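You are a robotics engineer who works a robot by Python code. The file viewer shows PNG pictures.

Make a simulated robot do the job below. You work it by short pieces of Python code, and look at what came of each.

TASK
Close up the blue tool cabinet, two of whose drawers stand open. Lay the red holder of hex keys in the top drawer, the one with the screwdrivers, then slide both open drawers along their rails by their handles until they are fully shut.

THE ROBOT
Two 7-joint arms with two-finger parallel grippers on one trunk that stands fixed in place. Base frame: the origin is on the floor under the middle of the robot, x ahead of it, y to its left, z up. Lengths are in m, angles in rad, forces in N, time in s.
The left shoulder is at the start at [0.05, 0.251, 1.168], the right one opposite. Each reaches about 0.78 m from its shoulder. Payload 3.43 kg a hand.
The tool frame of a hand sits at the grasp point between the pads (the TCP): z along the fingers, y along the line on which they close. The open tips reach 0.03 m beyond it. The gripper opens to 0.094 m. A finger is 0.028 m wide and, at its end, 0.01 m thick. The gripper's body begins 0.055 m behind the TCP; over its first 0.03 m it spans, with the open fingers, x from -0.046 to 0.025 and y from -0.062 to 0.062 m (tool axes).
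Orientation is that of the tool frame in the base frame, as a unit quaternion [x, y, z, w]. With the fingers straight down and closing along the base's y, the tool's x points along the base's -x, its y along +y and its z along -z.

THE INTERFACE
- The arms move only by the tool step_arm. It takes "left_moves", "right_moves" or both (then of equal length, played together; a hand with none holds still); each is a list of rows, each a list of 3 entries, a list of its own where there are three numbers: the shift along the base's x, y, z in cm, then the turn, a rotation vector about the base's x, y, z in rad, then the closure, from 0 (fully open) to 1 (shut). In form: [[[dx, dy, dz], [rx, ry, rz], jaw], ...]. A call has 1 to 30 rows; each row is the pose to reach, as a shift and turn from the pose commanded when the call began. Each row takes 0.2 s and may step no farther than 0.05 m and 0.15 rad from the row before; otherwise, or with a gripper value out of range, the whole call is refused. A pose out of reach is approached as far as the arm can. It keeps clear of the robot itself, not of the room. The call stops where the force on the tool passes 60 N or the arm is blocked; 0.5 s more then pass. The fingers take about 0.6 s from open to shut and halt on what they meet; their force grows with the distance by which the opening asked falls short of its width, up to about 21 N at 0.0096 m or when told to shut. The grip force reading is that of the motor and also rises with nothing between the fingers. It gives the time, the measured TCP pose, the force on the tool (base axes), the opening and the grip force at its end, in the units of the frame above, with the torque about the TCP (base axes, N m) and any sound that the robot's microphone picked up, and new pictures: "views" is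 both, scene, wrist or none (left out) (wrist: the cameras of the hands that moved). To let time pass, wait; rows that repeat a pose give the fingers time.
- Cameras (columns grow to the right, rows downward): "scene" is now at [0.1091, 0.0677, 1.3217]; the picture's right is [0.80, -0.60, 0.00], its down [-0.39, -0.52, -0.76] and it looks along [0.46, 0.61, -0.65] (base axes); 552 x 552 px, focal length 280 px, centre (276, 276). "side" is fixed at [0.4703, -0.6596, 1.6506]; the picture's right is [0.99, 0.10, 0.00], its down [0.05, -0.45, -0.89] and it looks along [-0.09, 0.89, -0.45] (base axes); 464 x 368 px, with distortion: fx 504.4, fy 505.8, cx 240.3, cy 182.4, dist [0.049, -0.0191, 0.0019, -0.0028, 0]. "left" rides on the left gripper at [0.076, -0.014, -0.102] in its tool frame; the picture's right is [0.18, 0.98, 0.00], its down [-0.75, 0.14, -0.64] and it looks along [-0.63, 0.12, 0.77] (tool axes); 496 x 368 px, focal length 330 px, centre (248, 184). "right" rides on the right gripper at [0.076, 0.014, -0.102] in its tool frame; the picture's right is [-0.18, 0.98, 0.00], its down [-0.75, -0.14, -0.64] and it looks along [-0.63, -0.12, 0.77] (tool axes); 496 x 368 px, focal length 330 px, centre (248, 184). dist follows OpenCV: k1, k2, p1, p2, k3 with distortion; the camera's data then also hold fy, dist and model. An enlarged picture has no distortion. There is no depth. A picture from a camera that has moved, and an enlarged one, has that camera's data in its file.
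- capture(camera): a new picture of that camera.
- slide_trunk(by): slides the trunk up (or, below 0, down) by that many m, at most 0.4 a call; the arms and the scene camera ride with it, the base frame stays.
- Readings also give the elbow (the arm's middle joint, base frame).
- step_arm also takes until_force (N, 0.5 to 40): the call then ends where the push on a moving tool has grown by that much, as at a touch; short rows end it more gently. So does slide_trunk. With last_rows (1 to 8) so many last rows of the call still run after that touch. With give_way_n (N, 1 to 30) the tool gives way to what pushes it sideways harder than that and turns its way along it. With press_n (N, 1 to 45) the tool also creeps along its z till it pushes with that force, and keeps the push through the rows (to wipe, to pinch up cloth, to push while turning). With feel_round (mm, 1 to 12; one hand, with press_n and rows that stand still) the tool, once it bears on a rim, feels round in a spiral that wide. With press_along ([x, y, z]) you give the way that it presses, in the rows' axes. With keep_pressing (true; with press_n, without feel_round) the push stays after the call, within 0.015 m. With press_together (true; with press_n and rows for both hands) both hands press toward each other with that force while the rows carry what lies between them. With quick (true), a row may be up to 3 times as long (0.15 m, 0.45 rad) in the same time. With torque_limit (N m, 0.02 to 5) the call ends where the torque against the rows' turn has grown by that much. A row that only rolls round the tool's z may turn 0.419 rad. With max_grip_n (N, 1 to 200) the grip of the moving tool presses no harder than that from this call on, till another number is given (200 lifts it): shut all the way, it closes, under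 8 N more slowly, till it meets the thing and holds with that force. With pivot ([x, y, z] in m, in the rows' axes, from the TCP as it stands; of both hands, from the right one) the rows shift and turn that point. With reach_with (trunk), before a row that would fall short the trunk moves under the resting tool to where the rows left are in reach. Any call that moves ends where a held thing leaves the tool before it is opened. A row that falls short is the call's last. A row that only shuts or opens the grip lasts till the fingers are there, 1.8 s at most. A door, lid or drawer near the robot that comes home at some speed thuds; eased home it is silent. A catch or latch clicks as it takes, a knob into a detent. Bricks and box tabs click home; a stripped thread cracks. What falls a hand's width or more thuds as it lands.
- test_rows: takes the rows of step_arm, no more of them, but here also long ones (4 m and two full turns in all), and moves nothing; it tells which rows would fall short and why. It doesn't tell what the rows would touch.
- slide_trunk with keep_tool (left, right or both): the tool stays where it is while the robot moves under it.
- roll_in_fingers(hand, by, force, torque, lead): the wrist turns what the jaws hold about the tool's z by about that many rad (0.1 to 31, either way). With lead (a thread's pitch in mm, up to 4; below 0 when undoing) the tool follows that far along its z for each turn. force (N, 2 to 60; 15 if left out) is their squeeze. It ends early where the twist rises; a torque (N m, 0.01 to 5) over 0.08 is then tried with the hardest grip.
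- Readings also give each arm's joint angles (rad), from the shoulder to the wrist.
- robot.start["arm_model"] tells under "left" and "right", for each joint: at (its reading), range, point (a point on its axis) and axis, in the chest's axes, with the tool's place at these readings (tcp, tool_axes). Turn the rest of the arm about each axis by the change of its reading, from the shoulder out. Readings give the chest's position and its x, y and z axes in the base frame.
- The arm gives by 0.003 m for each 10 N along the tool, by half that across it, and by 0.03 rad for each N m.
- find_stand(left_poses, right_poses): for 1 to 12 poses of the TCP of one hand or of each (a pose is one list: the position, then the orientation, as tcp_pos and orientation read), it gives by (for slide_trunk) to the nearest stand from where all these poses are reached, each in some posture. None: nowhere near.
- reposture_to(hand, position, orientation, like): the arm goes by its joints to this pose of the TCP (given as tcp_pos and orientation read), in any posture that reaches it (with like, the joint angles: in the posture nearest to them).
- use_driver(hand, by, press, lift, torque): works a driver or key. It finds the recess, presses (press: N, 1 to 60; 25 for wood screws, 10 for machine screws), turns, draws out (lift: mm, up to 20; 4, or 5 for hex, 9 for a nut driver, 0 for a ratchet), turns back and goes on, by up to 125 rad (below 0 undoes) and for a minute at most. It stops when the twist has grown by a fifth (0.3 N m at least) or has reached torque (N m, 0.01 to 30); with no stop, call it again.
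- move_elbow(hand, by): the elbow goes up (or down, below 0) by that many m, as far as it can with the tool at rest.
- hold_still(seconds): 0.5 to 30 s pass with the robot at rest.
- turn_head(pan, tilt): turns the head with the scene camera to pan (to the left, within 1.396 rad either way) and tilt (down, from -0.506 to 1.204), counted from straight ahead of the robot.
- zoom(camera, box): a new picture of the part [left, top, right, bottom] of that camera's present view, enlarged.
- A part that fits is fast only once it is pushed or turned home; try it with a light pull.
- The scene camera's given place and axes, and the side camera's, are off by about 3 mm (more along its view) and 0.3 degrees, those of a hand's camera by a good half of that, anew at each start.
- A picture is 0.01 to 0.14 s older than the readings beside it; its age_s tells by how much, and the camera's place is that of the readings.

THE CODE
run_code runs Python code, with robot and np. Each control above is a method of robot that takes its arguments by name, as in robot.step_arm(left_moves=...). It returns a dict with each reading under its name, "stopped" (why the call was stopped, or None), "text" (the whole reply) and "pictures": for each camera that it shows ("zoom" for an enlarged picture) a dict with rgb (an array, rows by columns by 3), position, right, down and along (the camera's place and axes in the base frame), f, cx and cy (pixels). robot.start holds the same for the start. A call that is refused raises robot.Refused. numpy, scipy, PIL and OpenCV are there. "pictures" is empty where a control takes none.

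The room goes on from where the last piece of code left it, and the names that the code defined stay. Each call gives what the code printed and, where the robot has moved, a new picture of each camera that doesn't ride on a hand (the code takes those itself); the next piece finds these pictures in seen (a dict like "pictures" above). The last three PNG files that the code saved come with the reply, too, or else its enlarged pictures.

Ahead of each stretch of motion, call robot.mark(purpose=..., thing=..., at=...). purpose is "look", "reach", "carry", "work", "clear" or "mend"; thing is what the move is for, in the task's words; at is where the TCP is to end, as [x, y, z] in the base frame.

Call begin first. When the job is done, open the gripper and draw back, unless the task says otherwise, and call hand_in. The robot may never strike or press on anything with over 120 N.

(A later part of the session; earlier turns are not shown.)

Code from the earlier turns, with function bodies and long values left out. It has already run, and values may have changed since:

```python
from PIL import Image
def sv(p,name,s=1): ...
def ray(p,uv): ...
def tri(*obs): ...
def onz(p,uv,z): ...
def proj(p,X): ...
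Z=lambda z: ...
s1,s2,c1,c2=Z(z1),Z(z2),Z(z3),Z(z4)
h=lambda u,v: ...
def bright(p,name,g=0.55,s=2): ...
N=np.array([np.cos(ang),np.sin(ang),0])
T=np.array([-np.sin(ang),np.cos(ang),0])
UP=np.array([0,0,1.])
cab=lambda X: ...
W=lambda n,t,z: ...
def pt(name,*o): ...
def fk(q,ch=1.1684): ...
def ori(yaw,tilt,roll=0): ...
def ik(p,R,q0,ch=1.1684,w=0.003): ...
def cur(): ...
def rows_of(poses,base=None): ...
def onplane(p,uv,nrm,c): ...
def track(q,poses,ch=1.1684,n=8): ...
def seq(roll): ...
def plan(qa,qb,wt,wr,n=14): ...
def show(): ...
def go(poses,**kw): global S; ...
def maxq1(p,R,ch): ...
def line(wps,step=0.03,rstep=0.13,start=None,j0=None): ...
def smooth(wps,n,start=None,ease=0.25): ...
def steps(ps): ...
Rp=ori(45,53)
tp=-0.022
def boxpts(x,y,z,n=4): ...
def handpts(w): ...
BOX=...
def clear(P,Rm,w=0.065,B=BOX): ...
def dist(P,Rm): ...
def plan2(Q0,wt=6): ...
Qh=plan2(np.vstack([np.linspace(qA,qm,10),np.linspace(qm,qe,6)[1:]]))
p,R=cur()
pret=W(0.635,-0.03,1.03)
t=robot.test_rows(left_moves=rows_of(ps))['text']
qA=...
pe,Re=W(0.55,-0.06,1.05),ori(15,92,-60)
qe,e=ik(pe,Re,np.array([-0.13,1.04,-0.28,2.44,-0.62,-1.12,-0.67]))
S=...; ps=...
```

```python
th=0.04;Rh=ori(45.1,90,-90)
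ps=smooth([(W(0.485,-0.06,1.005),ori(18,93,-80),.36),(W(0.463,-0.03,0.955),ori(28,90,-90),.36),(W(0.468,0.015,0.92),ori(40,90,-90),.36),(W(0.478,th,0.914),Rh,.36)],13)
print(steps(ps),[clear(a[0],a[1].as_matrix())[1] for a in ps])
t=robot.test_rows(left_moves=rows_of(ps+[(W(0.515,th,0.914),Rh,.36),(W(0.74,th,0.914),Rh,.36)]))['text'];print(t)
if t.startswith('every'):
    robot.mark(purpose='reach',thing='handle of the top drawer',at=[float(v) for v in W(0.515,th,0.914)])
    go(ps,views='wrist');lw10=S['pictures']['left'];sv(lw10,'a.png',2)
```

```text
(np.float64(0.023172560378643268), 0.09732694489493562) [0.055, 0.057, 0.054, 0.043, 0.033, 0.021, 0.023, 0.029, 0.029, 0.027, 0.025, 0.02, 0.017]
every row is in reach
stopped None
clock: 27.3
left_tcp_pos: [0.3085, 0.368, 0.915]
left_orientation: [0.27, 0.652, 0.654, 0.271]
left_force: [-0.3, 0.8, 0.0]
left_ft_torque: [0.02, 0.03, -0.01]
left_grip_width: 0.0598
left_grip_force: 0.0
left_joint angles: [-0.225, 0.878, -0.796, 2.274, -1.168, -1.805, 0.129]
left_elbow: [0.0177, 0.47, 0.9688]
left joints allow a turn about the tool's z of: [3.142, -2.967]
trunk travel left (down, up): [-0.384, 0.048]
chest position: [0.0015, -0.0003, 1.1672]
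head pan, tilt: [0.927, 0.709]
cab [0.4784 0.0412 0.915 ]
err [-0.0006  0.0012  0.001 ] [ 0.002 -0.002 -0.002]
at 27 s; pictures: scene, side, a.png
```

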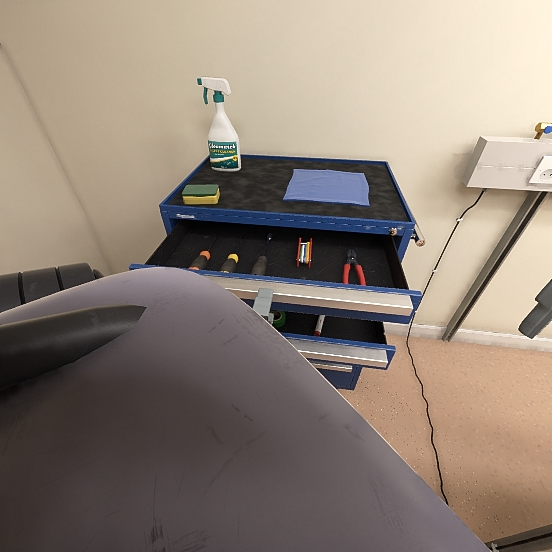

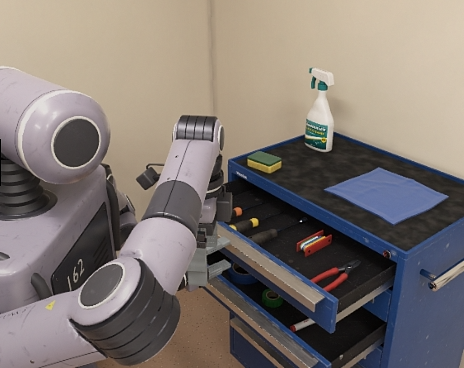

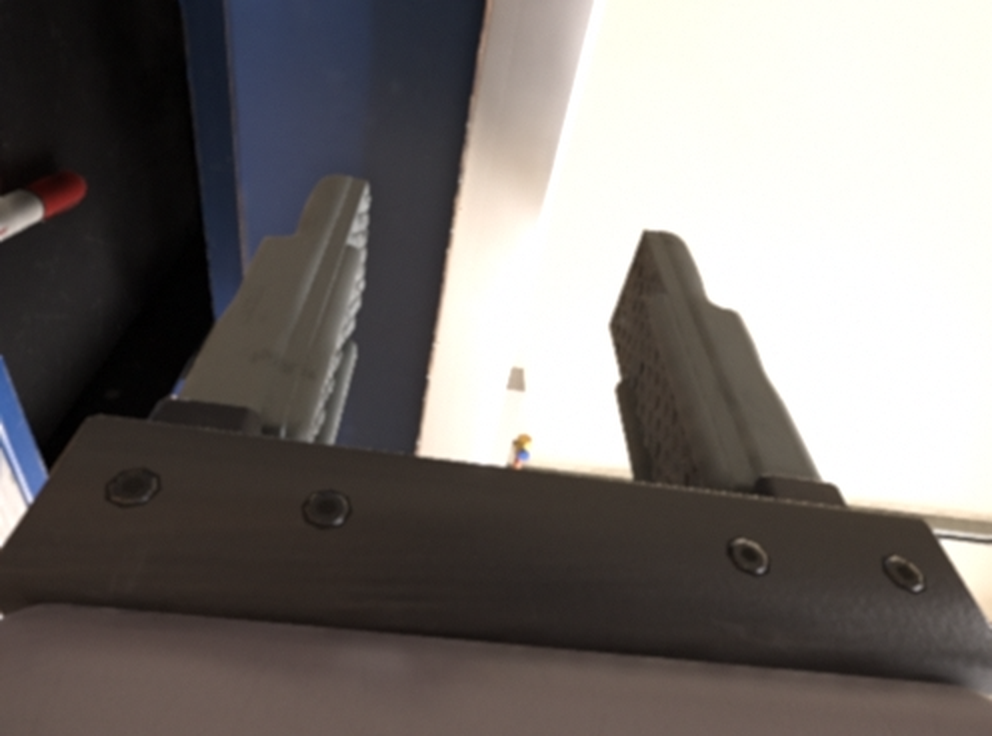

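```python
lo=[cab(onplane(lw10,h(*uv),N,0.525)) for uv in [(488,5),(452,220),(418,450)]]
hi=[cab(onplane(lw10,h(*uv),N,0.526)) for uv in [(603,5),(560,160)]]
print(lo,hi)
zh=(np.mean([a[2] for a in lo[:2]])+np.mean([a[2] for a in hi]))/2;print(zh)
assert abs(zh-0.914)<0.005
ph1=W(0.514,th,zh)
ps=smooth([(ph1,Rh,0.5)],4)+[(ph1,Rh,1.0)]
go(ps,views='wrist');sv(S['pictures']['left'],'a.png',2)
sv(Z(robot.zoom(camera='side',box=[190,215,290,295])),'b.png',2)
```

```text
[array([0.525 , 0.0886, 0.9058]), array([0.525 , 0.0398, 0.9054]), array([ 0.525 , -0.0454,  0.9061])] [array([0.526 , 0.0927, 0.9289]), array([0.526 , 0.0593, 0.9283])]
0.9171
stopped None
clock: 30.0
left_tcp_pos: [0.334, 0.3917, 0.9161]
left_orientation: [0.27, 0.654, 0.653, 0.271]
left_force: [0.4, -0.3, -0.7]
left_ft_torque: [-0.16, -0.17, -0.01]
left_grip_width: 0.0238
left_grip_force: 21.5
left_joint angles: [-0.237, 0.892, -0.665, 2.234, -1.079, -1.7, 0.138]
left_elbow: [0.019, 0.4761, 0.9742]
left joints allow a turn about the tool's z of: [3.316, -3.142]
trunk travel left (down, up): [-0.384, 0.048]
chest position: [0.0018, -0.0, 1.1673]
head pan, tilt: [0.927, 0.709]
cab [0.5132 0.0399 0.9161]
err [-0.0005 -0.0006 -0.001 ] [-0.002 -0.001 -0.001]
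at 30 s; pictures: scene, side, a.png, b.png
```

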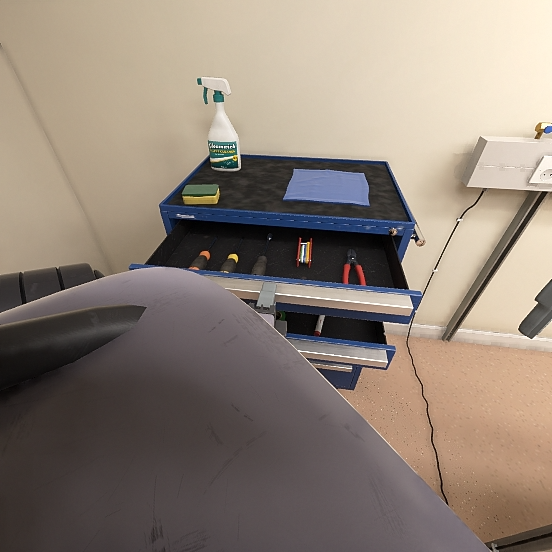

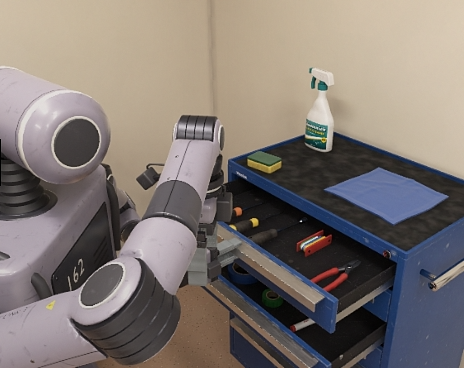

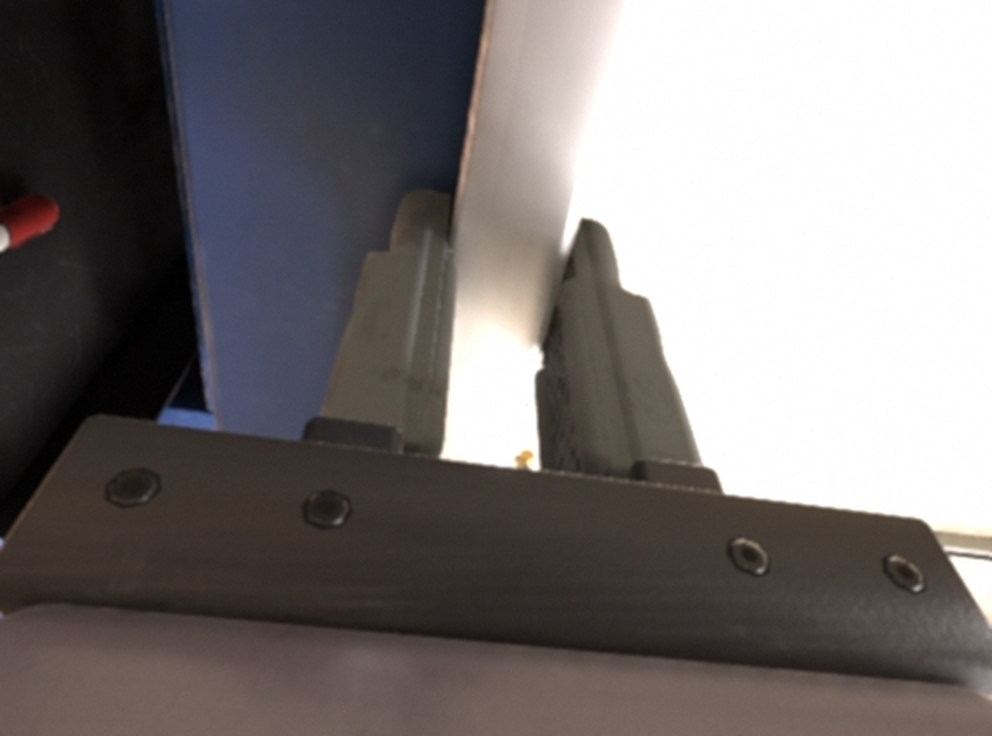

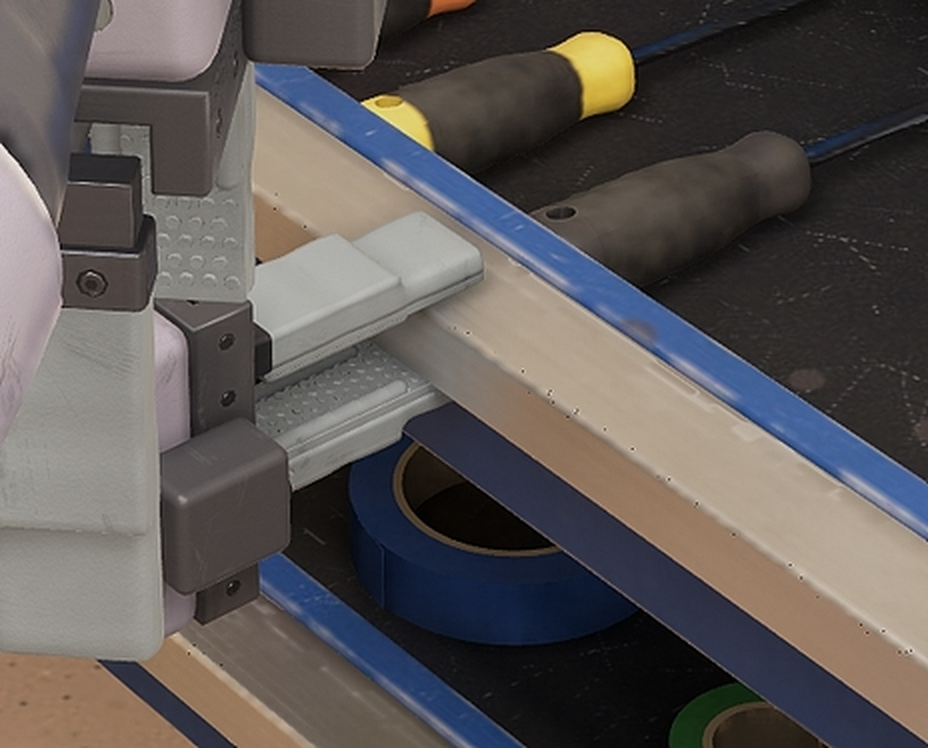

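```python
p1,R1=cur()
robot.mark(purpose='work',thing='top drawer',at=[float(v) for v in p1+0.222*N])
go(smooth([(p1+0.195*N,R1,1)],13,ease=0.3))
F=np.array(S['left_force']);print('F cab',cab(F))
if not S['stopped'] and np.linalg.norm(F)<20:
    p,R=cur()
    go(line([(p+0.036*N,R,1)],step=0.004),until_force=15,views='wrist');sv(S['pictures']['left'],'a.png',2)
    print('travel',(cur()[0]-p1)@N,'F cab',cab(np.array(S['left_force'])))
s12=Z(robot.zoom(camera='side',box=[330,225,430,345]));sv(s12,'b.png',2)
sv(Z(robot.zoom(camera='side',box=[215,160,345,270])),'c.png',2)
```

```text
stopped None
clock: 33.1
left_tcp_pos: [0.4706, 0.5288, 0.9164]
left_orientation: [0.269, 0.653, 0.654, 0.271]
left_force: [-2.9, -2.9, -0.4]
left_ft_torque: [-0.02, -0.24, 0.03]
left_grip_width: 0.0238
left_grip_force: 20.6
left_joint angles: [0.059, 0.984, -0.489, 1.744, -0.759, -1.222, 0.257]
left_elbow: [0.0769, 0.4925, 0.9975]
left joints allow a turn about the tool's z of: [3.491, -3.665]
trunk travel left (down, up): [-0.384, 0.048]
chest position: [0.0017, 0.0001, 1.1674]
head pan, tilt: [0.927, 0.709]
cab [0.7068 0.0399 0.9164]
err [-0.001  -0.001   0.0003] [ 0.002 -0.002  0.001]
F cab [-4.1012  0.0072 -0.4   ]
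stopped stopped in row 9 (left hand): the force on the tool changed by as much as was asked; the commanded pose now lies on the row's line, as far along as the tool got
clock: 35.4
left_tcp_pos: [0.4891, 0.5472, 0.9171]
left_orientation: [0.27, 0.653, 0.653, 0.271]
left_force: [-3.4, -2.5, 1.2]
left_ft_torque: [-0.02, 0.03, 0.0]
left_grip_width: 0.0238
left_grip_force: 20.8
left_joint angles: [0.119, 0.967, -0.487, 1.644, -0.754, -1.141, 0.26]
left_elbow: [0.091, 0.4901, 0.9947]
left joints allow a turn about the tool's z of: [3.491, -4.363]
trunk travel left (down, up): [-0.384, 0.048]
chest position: [0.0015, -0.0004, 1.1674]
head pan, tilt: [0.927, 0.709]
heard: click
stopped in row 9 (left hand): the force on the tool changed by as much as was asked; the commanded pose now lies on the row's line, as far along as the tool got
cab [0.7328 0.0398 0.9171]
err [-0.0069 -0.0071  0.0007] [-0.001  0.002 -0.002]
travel 0.21962752537842764 F cab [-4.1708  0.6437  1.2   ]
at 35 s; pictures: scene, side, a.png, b.png, c.png
```

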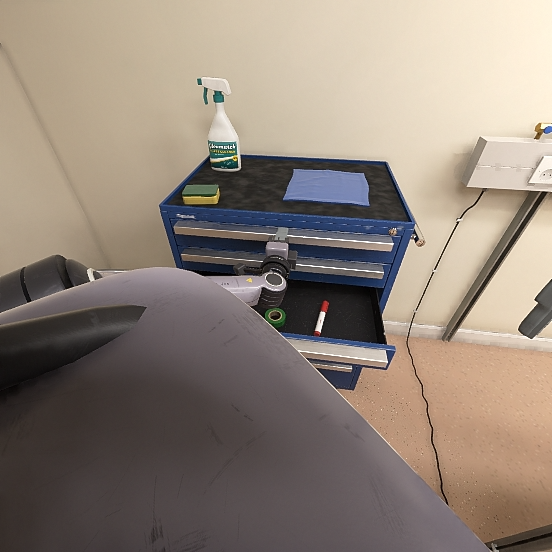

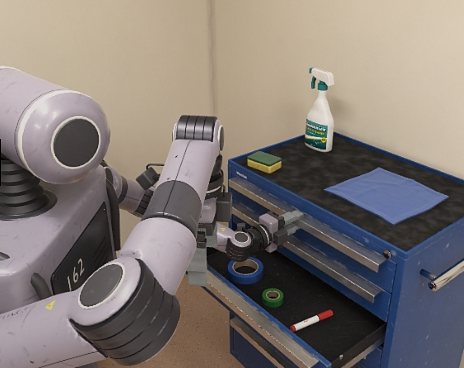

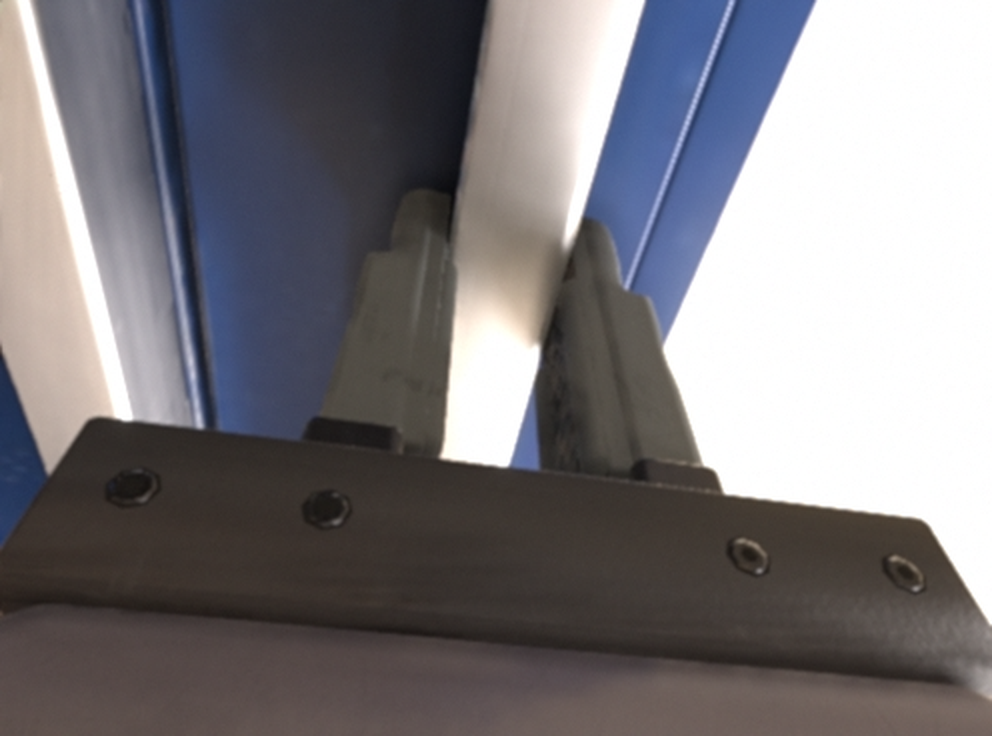

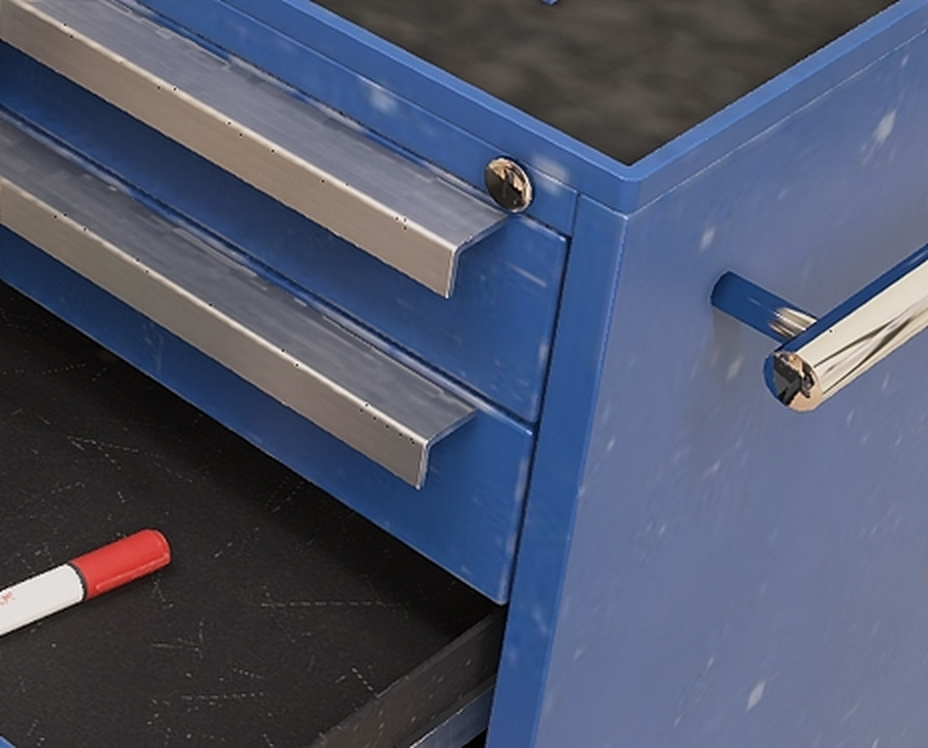

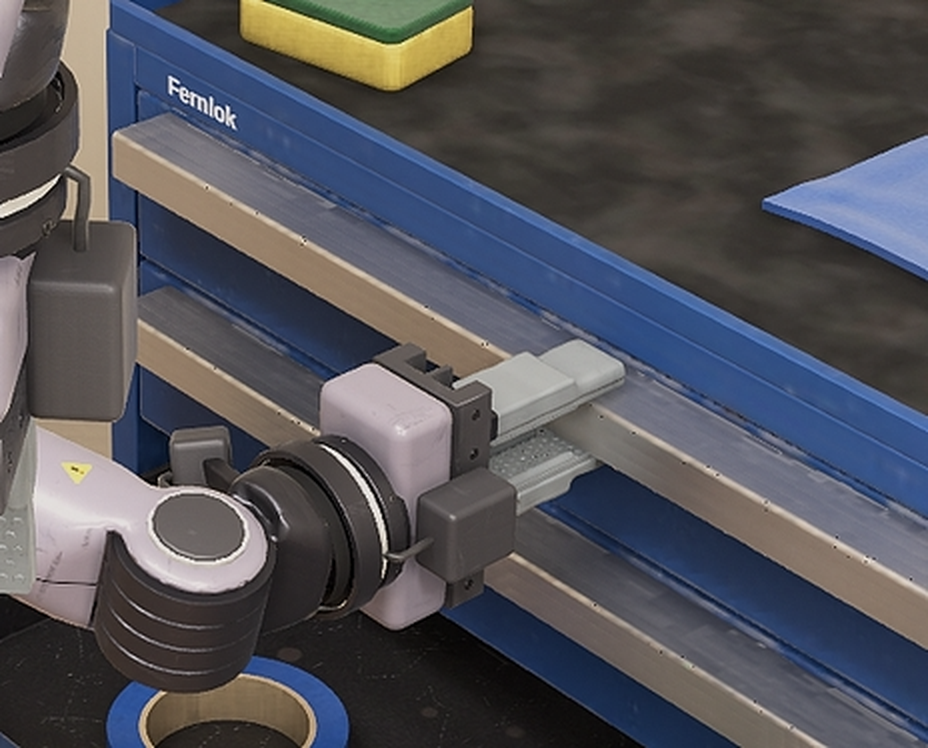

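```python
n1=cab(onplane(s12,h(447,298),T,-0.2389));n2=cab(onplane(s12,h(418,489),T,-0.2389));print(n1,n2)
assert abs(n1[0]-n2[0])<0.0015
B2={'d3':BOX['d3'],'cab':((0.745,1.25),(-0.29,0.385),(0.1,0.972))}
p,R=cur();t3=0.07;z3_=0.729
back=[(p,R,0.45)]
ps=smooth([(W(0.68,0.042,0.915),Rh,.45),(W(0.55,0.055,0.855),Rh,.45),(W(0.475,0.065,0.79),Rh,.45),(W(0.468,t3,0.745),Rh,.45),(W(0.478,t3,z3_),Rh,.45)],15)
print(steps(back+ps),[clear(a[0],a[1].as_matrix(),0.052,B2)[1] for a in ps])
t=robot.test_rows(left_moves=rows_of(back+ps+[(W(0.515,t3,z3_),Rh,.36),(W(0.63,t3,z3_),Rh,.36),(W(0.745,t3,z3_),Rh,.36)]))['text'];print(t)
if t.startswith('every'):
    robot.mark(purpose='clear',thing='handle of the top drawer',at=[float(v) for v in p])
    go(back)
    robot.mark(purpose='reach',thing='handle of the lower open drawer',at=[float(v) for v in W(0.515,t3,z3_)])
    go(ps,views='wrist');lw11=S['pictures']['left'];sv(lw11,'a.png',2)
```

```text
[ 0.7475 -0.2389  0.902 ] [ 0.7475 -0.2389  0.808 ]
(np.float64(0.03211246815653363), 0.0009253927915939194) [0.0, 0.007, 0.031, 0.059, 0.086, 0.084, 0.069, 0.06, 0.058, 0.039, 0.024, 0.024, 0.027, 0.023, 0.017]
every row is in reach
stopped None
clock: 37.6
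left_tcp_pos: [0.4895, 0.5481, 0.9138]
left_orientation: [0.27, 0.653, 0.653, 0.271]
left_force: [0.1, -0.6, -0.4]
left_mean force: [-0.22, -0.42, -0.95]
left_ft_torque: [0.01, 0.01, 0.03]
left_grip_width: 0.052
left_grip_force: 0.1
left_joint angles: [0.12, 0.965, -0.487, 1.642, -0.756, -1.14, 0.264]
left_elbow: [0.091, 0.4901, 0.9947]
left joints allow a turn about the tool's z of: [3.491, -4.363]
trunk travel left (down, up): [-0.384, 0.048]
chest position: [0.0015, -0.0003, 1.1674]
head pan, tilt: [0.927, 0.709]
cab [0.7338 0.0402 0.9138]
err [ 0.0004  0.0009 -0.0033] [0. 0. 0.]
stopped None
clock: 41.0
left_tcp_pos: [0.2892, 0.3881, 0.7309]
left_orientation: [0.271, 0.654, 0.655, 0.265]
left_force: [0.4, -0.2, 0.0]
left_ft_torque: [-0.04, 0.0, 0.02]
left_grip_width: 0.052
left_grip_force: 0.0
left_joint angles: [-0.262, 0.593, -0.798, 1.534, -1.318, -1.583, 0.634]
left_elbow: [-0.0024, 0.4076, 0.9198]
left joints allow a turn about the tool's z of: [3.665, -2.269]
trunk travel left (down, up): [-0.384, 0.048]
chest position: [0.0011, 0.0002, 1.1689]
head pan, tilt: [0.927, 0.709]
cab [0.479  0.0691 0.7309]
err [0.0014 0.0001 0.0019] [0.005 0.007 0.006]
at 41 s; pictures: scene, side, a.png
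```

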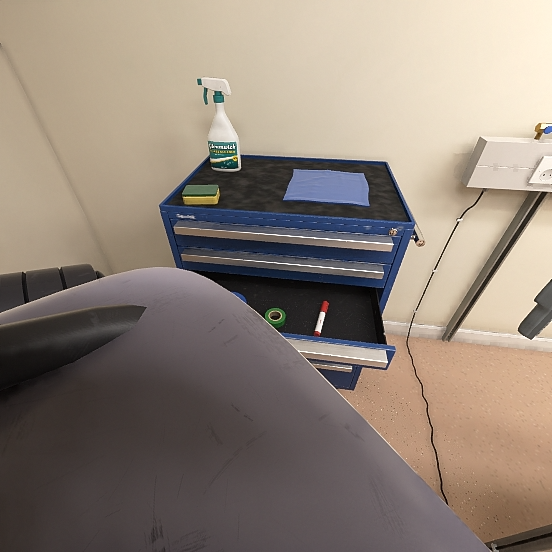

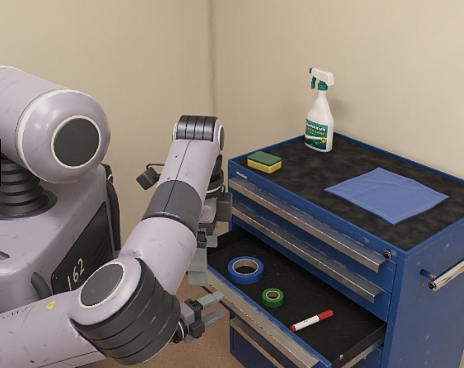

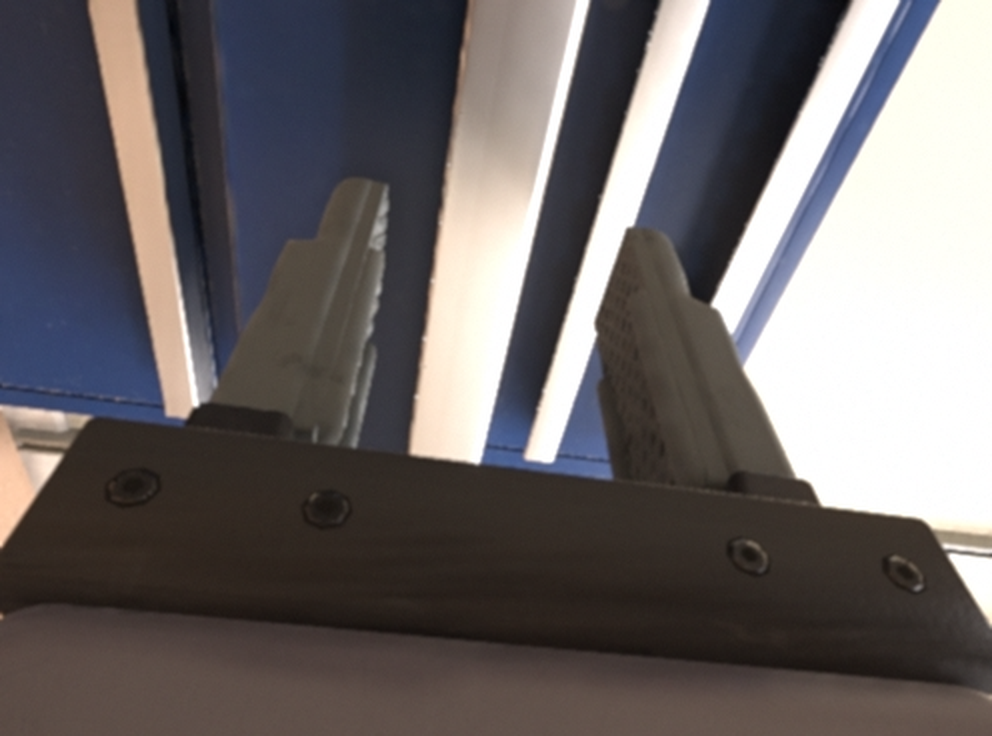

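```python
lo=[cab(onplane(lw11,h(*uv),N,0.5265)) for uv in [(467,5),(440,220)]]
hi=[cab(onplane(lw11,h(*uv),N,0.5275)) for uv in [(588,5),(537,220)]]
zh3=(np.mean([a[2] for a in lo])+np.mean([a[2] for a in hi]))/2;print(lo,hi,zh3)
assert abs(zh3-0.728)<0.005
ph3=W(0.515,t3,zh3-0.001)
go(smooth([(ph3,Rh,0.5)],4)+[(ph3,Rh,1.0)])
assert 0.02<S['left_grip_width']<0.03 and np.linalg.norm(S['left_force'])<12
p3,R3=cur()
ps=smooth([(p3+0.195*N,R3,1)],13,ease=0.3)
t=robot.test_rows(left_moves=rows_of(ps+[(p3+0.23*N,R3,1)]))['text'];print(t);assert t.startswith('every')
robot.mark(purpose='work',thing='lower open drawer',at=[float(v) for v in p3+0.22*N])
go(ps)
F=np.array(S['left_force']);print('F cab',cab(F))
if not S['stopped'] and np.linalg.norm(F)<20:
    p,R=cur()
    go(line([(p+0.036*N,R,1)],step=0.004),until_force=15,views='wrist');sv(S['pictures']['left'],'a.png',2)
    print('travel',(cur()[0]-p3)@N,'F cab',cab(np.array(S['left_force'])))
s13=Z(robot.zoom(camera='side',box=[320,240,430,368]));sv(s13,'b.png',2)
c13=Z(robot.zoom(camera='scene',box=[300,215,430,395]));sv(c13,'c.png',2)
```

```text
[array([0.5265, 0.1165, 0.7191]), array([0.5265, 0.0678, 0.7196])] [array([0.5275, 0.1206, 0.7436]), array([0.5275, 0.0716, 0.7436])] 0.731475
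stopped None
clock: 43.1
left_tcp_pos: [0.3121, 0.4134, 0.7295]
left_orientation: [0.271, 0.654, 0.653, 0.27]
left_force: [1.6, -1.8, -2.2]
left_ft_torque: [0.06, -0.07, 0.03]
left_grip_width: 0.024
left_grip_force: 21.1
left_joint angles: [-0.218, 0.627, -0.766, 1.487, -1.279, -1.508, 0.667]
left_elbow: [0.0122, 0.4126, 0.9245]
left joints allow a turn about the tool's z of: [3.84, -2.269]
trunk travel left (down, up): [-0.384, 0.048]
chest position: [0.0015, 0.0007, 1.1688]
head pan, tilt: [0.927, 0.709]
cab [0.5131 0.0707 0.7295]
err [-0.0018 -0.0008 -0.001 ] [-0.001  0.002 -0.001]
every row is in reach
stopped None
clock: 46.0
left_tcp_pos: [0.4497, 0.5522, 0.73]
left_orientation: [0.271, 0.652, 0.654, 0.272]
left_force: [-3.5, -2.1, 0.0]
left_ft_torque: [0.1, 0.03, -0.07]
left_grip_width: 0.024
left_grip_force: 21.0
left_joint angles: [0.183, 0.654, -0.724, 0.944, -1.208, -1.077, 0.862]
left_elbow: [0.1095, 0.424, 0.9323]
left joints allow a turn about the tool's z of: [4.014, -2.094]
trunk travel left (down, up): [-0.384, 0.048]
chest position: [0.0014, 0.0005, 1.1684]
head pan, tilt: [0.927, 0.709]
cab [0.7086 0.0712 0.73  ]
err [-0.      0.0007  0.0005] [ 0.003 -0.004 -0.003]
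F cab [-3.9581  0.9969  0.    ]
stopped stopped in row 9 (left hand): the force on the tool changed by as much as was asked; the commanded pose now lies on the row's line, as far along as the tool got
clock: 48.4
left_tcp_pos: [0.4671, 0.571, 0.729]
left_orientation: [0.271, 0.653, 0.653, 0.272]
left_force: [-2.0, -0.5, 0.2]
left_ft_torque: [0.05, -0.01, -0.09]
left_grip_width: 0.024
left_grip_force: 21.1
left_joint angles: [0.267, 0.628, -0.74, 0.803, -1.241, -1.009, 0.927]
left_elbow: [0.131, 0.4124, 0.9342]
left joints allow a turn about the tool's z of: [4.014, -2.094]
trunk travel left (down, up): [-0.384, 0.047]
chest position: [0.0013, 0.0005, 1.1684]
head pan, tilt: [0.927, 0.709]
heard: click
stopped in row 9 (left hand): the force on the tool changed by as much as was asked; the commanded pose now lies on the row's line, as far along as the tool got
cab [0.7342 0.0722 0.729 ]
err [-0.008  -0.0067 -0.001 ] [-0.003  0.001 -0.   ]
travel 0.22104445188058128 F cab [-1.7659  1.0637  0.2   ]
at 48 s; pictures: scene, side, a.png, b.png, c.png
```

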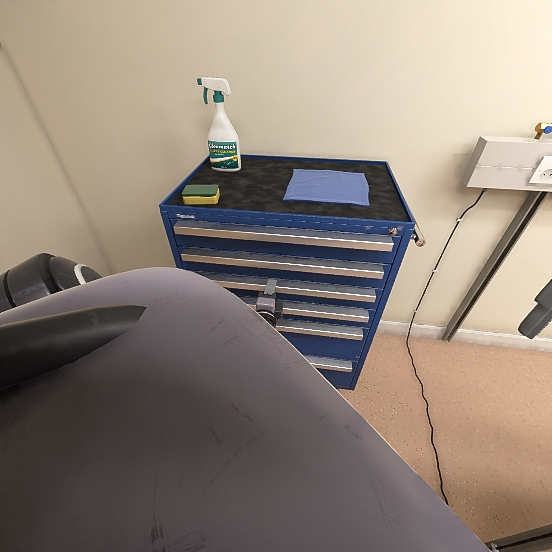

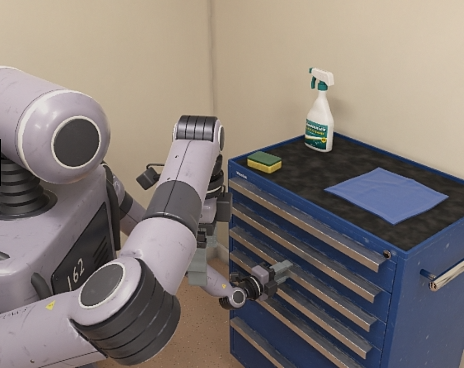

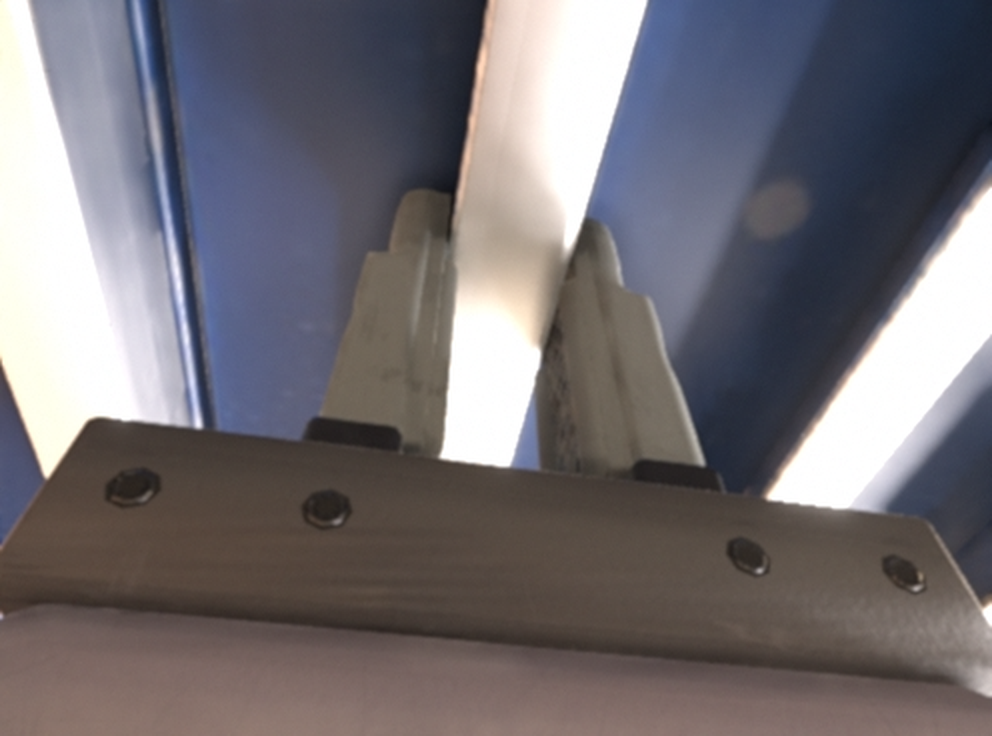

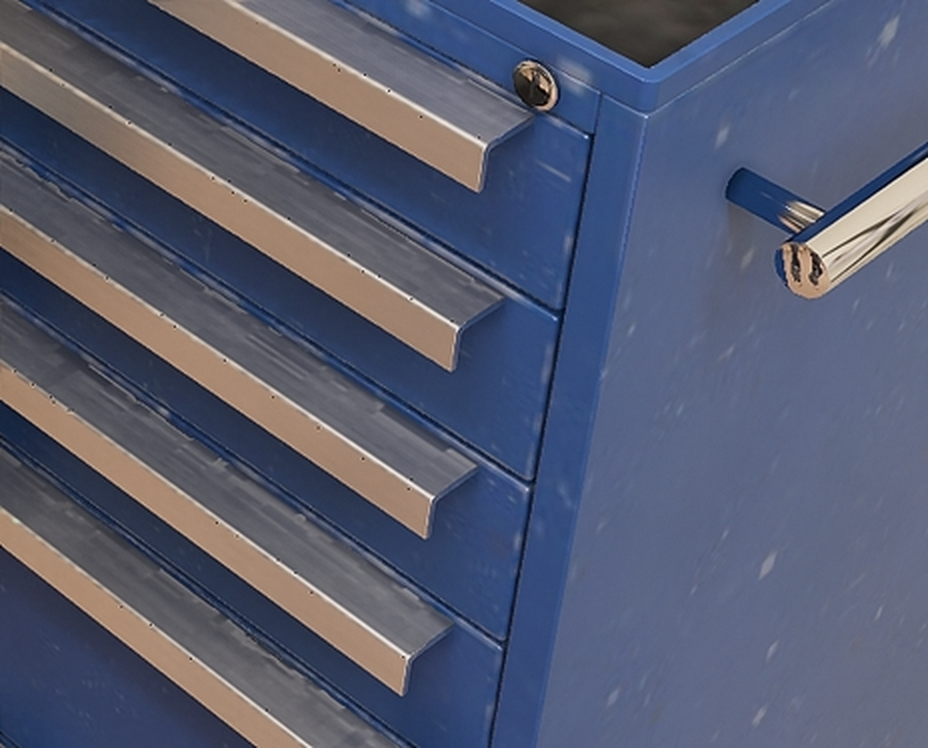

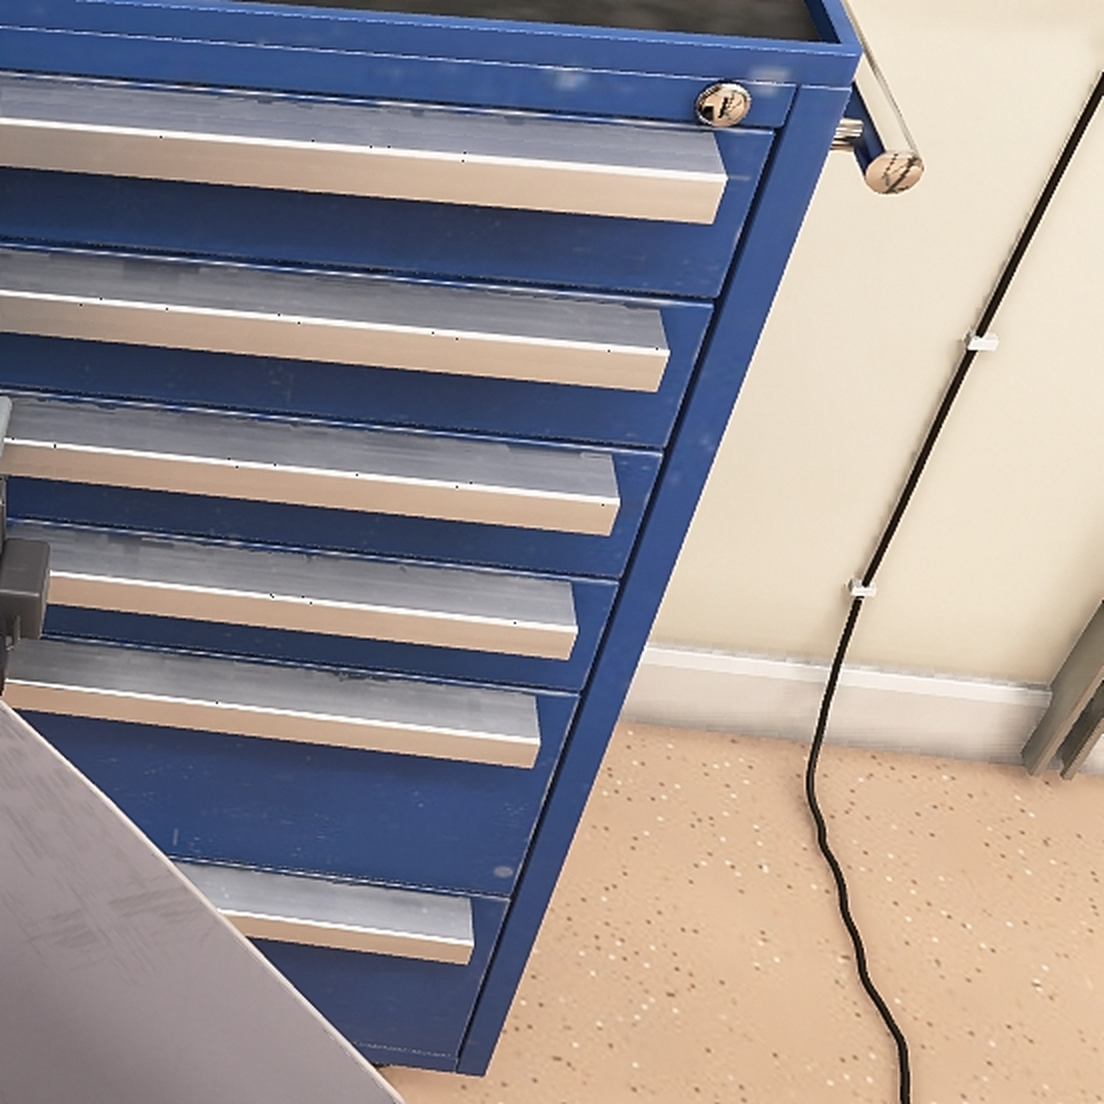

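```python
p,R=cur();pend=p-0.17*N+0.04*UP
ps=[(p,R,0.45)]+smooth([(p-0.05*N,R,0.2),(pend,R,0.0)],8)
t=robot.test_rows(left_moves=rows_of(ps))['text'];print(t,steps(ps));assert t.startswith('every')
robot.mark(purpose='clear',thing='handle of the lower drawer',at=[float(v) for v in pend])
go(ps)
s14=Z(robot.zoom(camera='side',box=[320,240,430,368]));sv(s14,'b.png',2)
for uv in [(478,192),(450,371),(425,539),(401,696)]: print(cab(onplane(s14,h(*uv),T,-0.2389)))
s15=Z(robot.zoom(camera='side',box=[190,120,464,368]))
Image.fromarray(np.hstack([s1['rgb'],s15['rgb']]).astype(np.uint8)).save('a.png')
```

```text
every row is in reach (np.float64(0.027363801523709007), 0.0)
stopped None
clock: 51.1
left_tcp_pos: [0.3496, 0.4514, 0.7718]
left_orientation: [0.27, 0.652, 0.654, 0.272]
left_force: [0.7, -0.4, 0.0]
left_ft_torque: [0.04, -0.02, 0.01]
left_grip_width: 0.0939
left_grip_force: 0.1
left_joint angles: [-0.201, 0.749, -0.679, 1.609, -1.173, -1.431, 0.583]
left_elbow: [0.0207, 0.4454, 0.9422]
left joints allow a turn about the tool's z of: [3.84, -2.443]
trunk travel left (down, up): [-0.384, 0.047]
chest position: [0.0011, 0.0002, 1.1684]
head pan, tilt: [0.927, 0.709]
cab [0.5665 0.071  0.7718]
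err [0.0025 0.0008 0.0028] [ 0.002 -0.002  0.001]
[ 0.7477 -0.2389  0.902 ]
[ 0.747  -0.2389  0.8085]
[ 0.7473 -0.2389  0.7141]
[ 0.7472 -0.2389  0.6203]
at 51 s; pictures: scene, side, b.png, a.png
```

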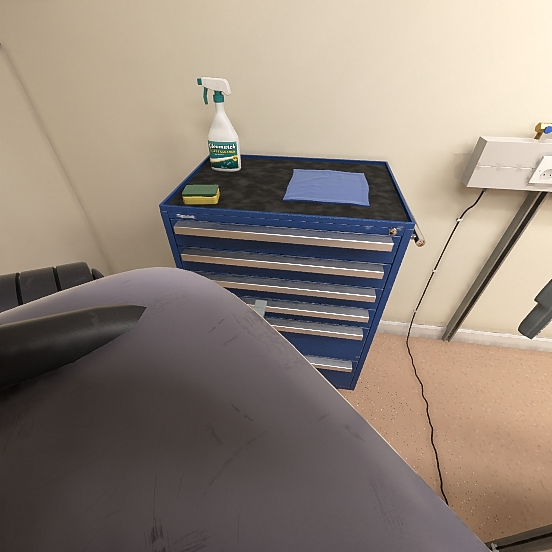

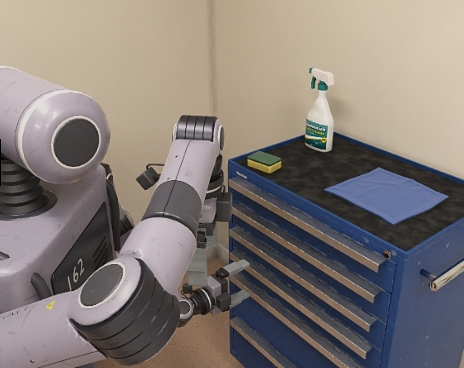

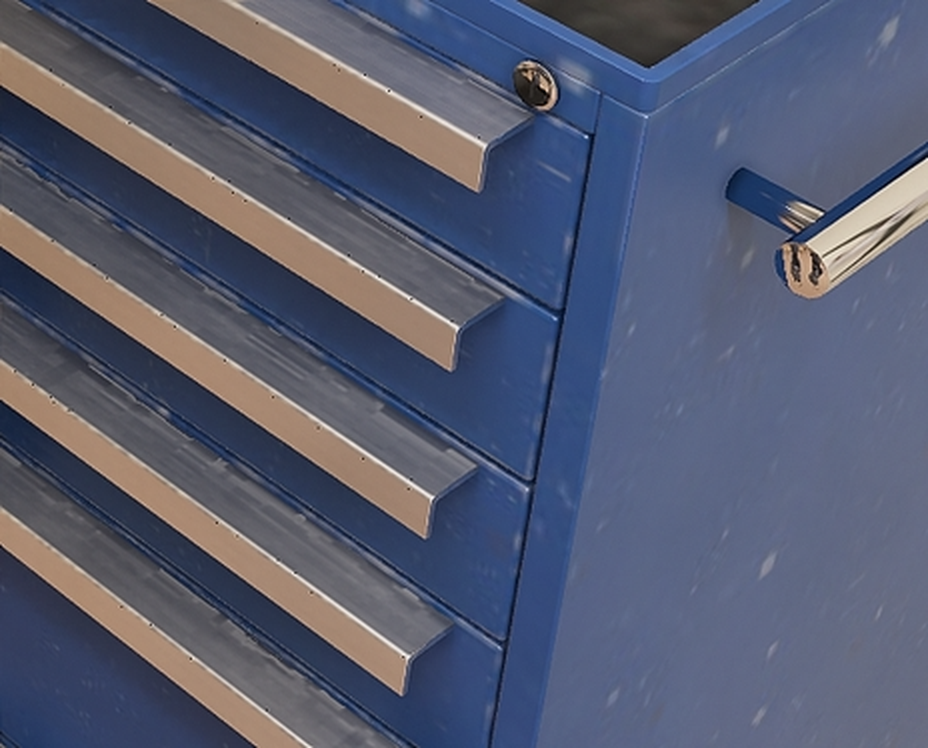

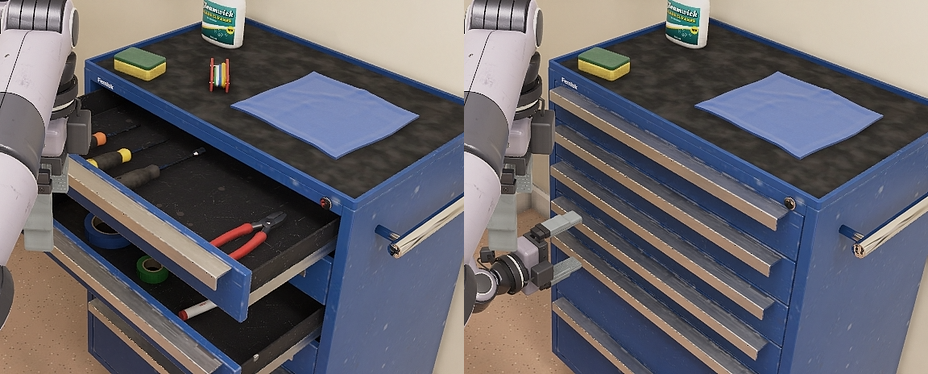

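Request:
hand_in()

```text
Handed in.
```

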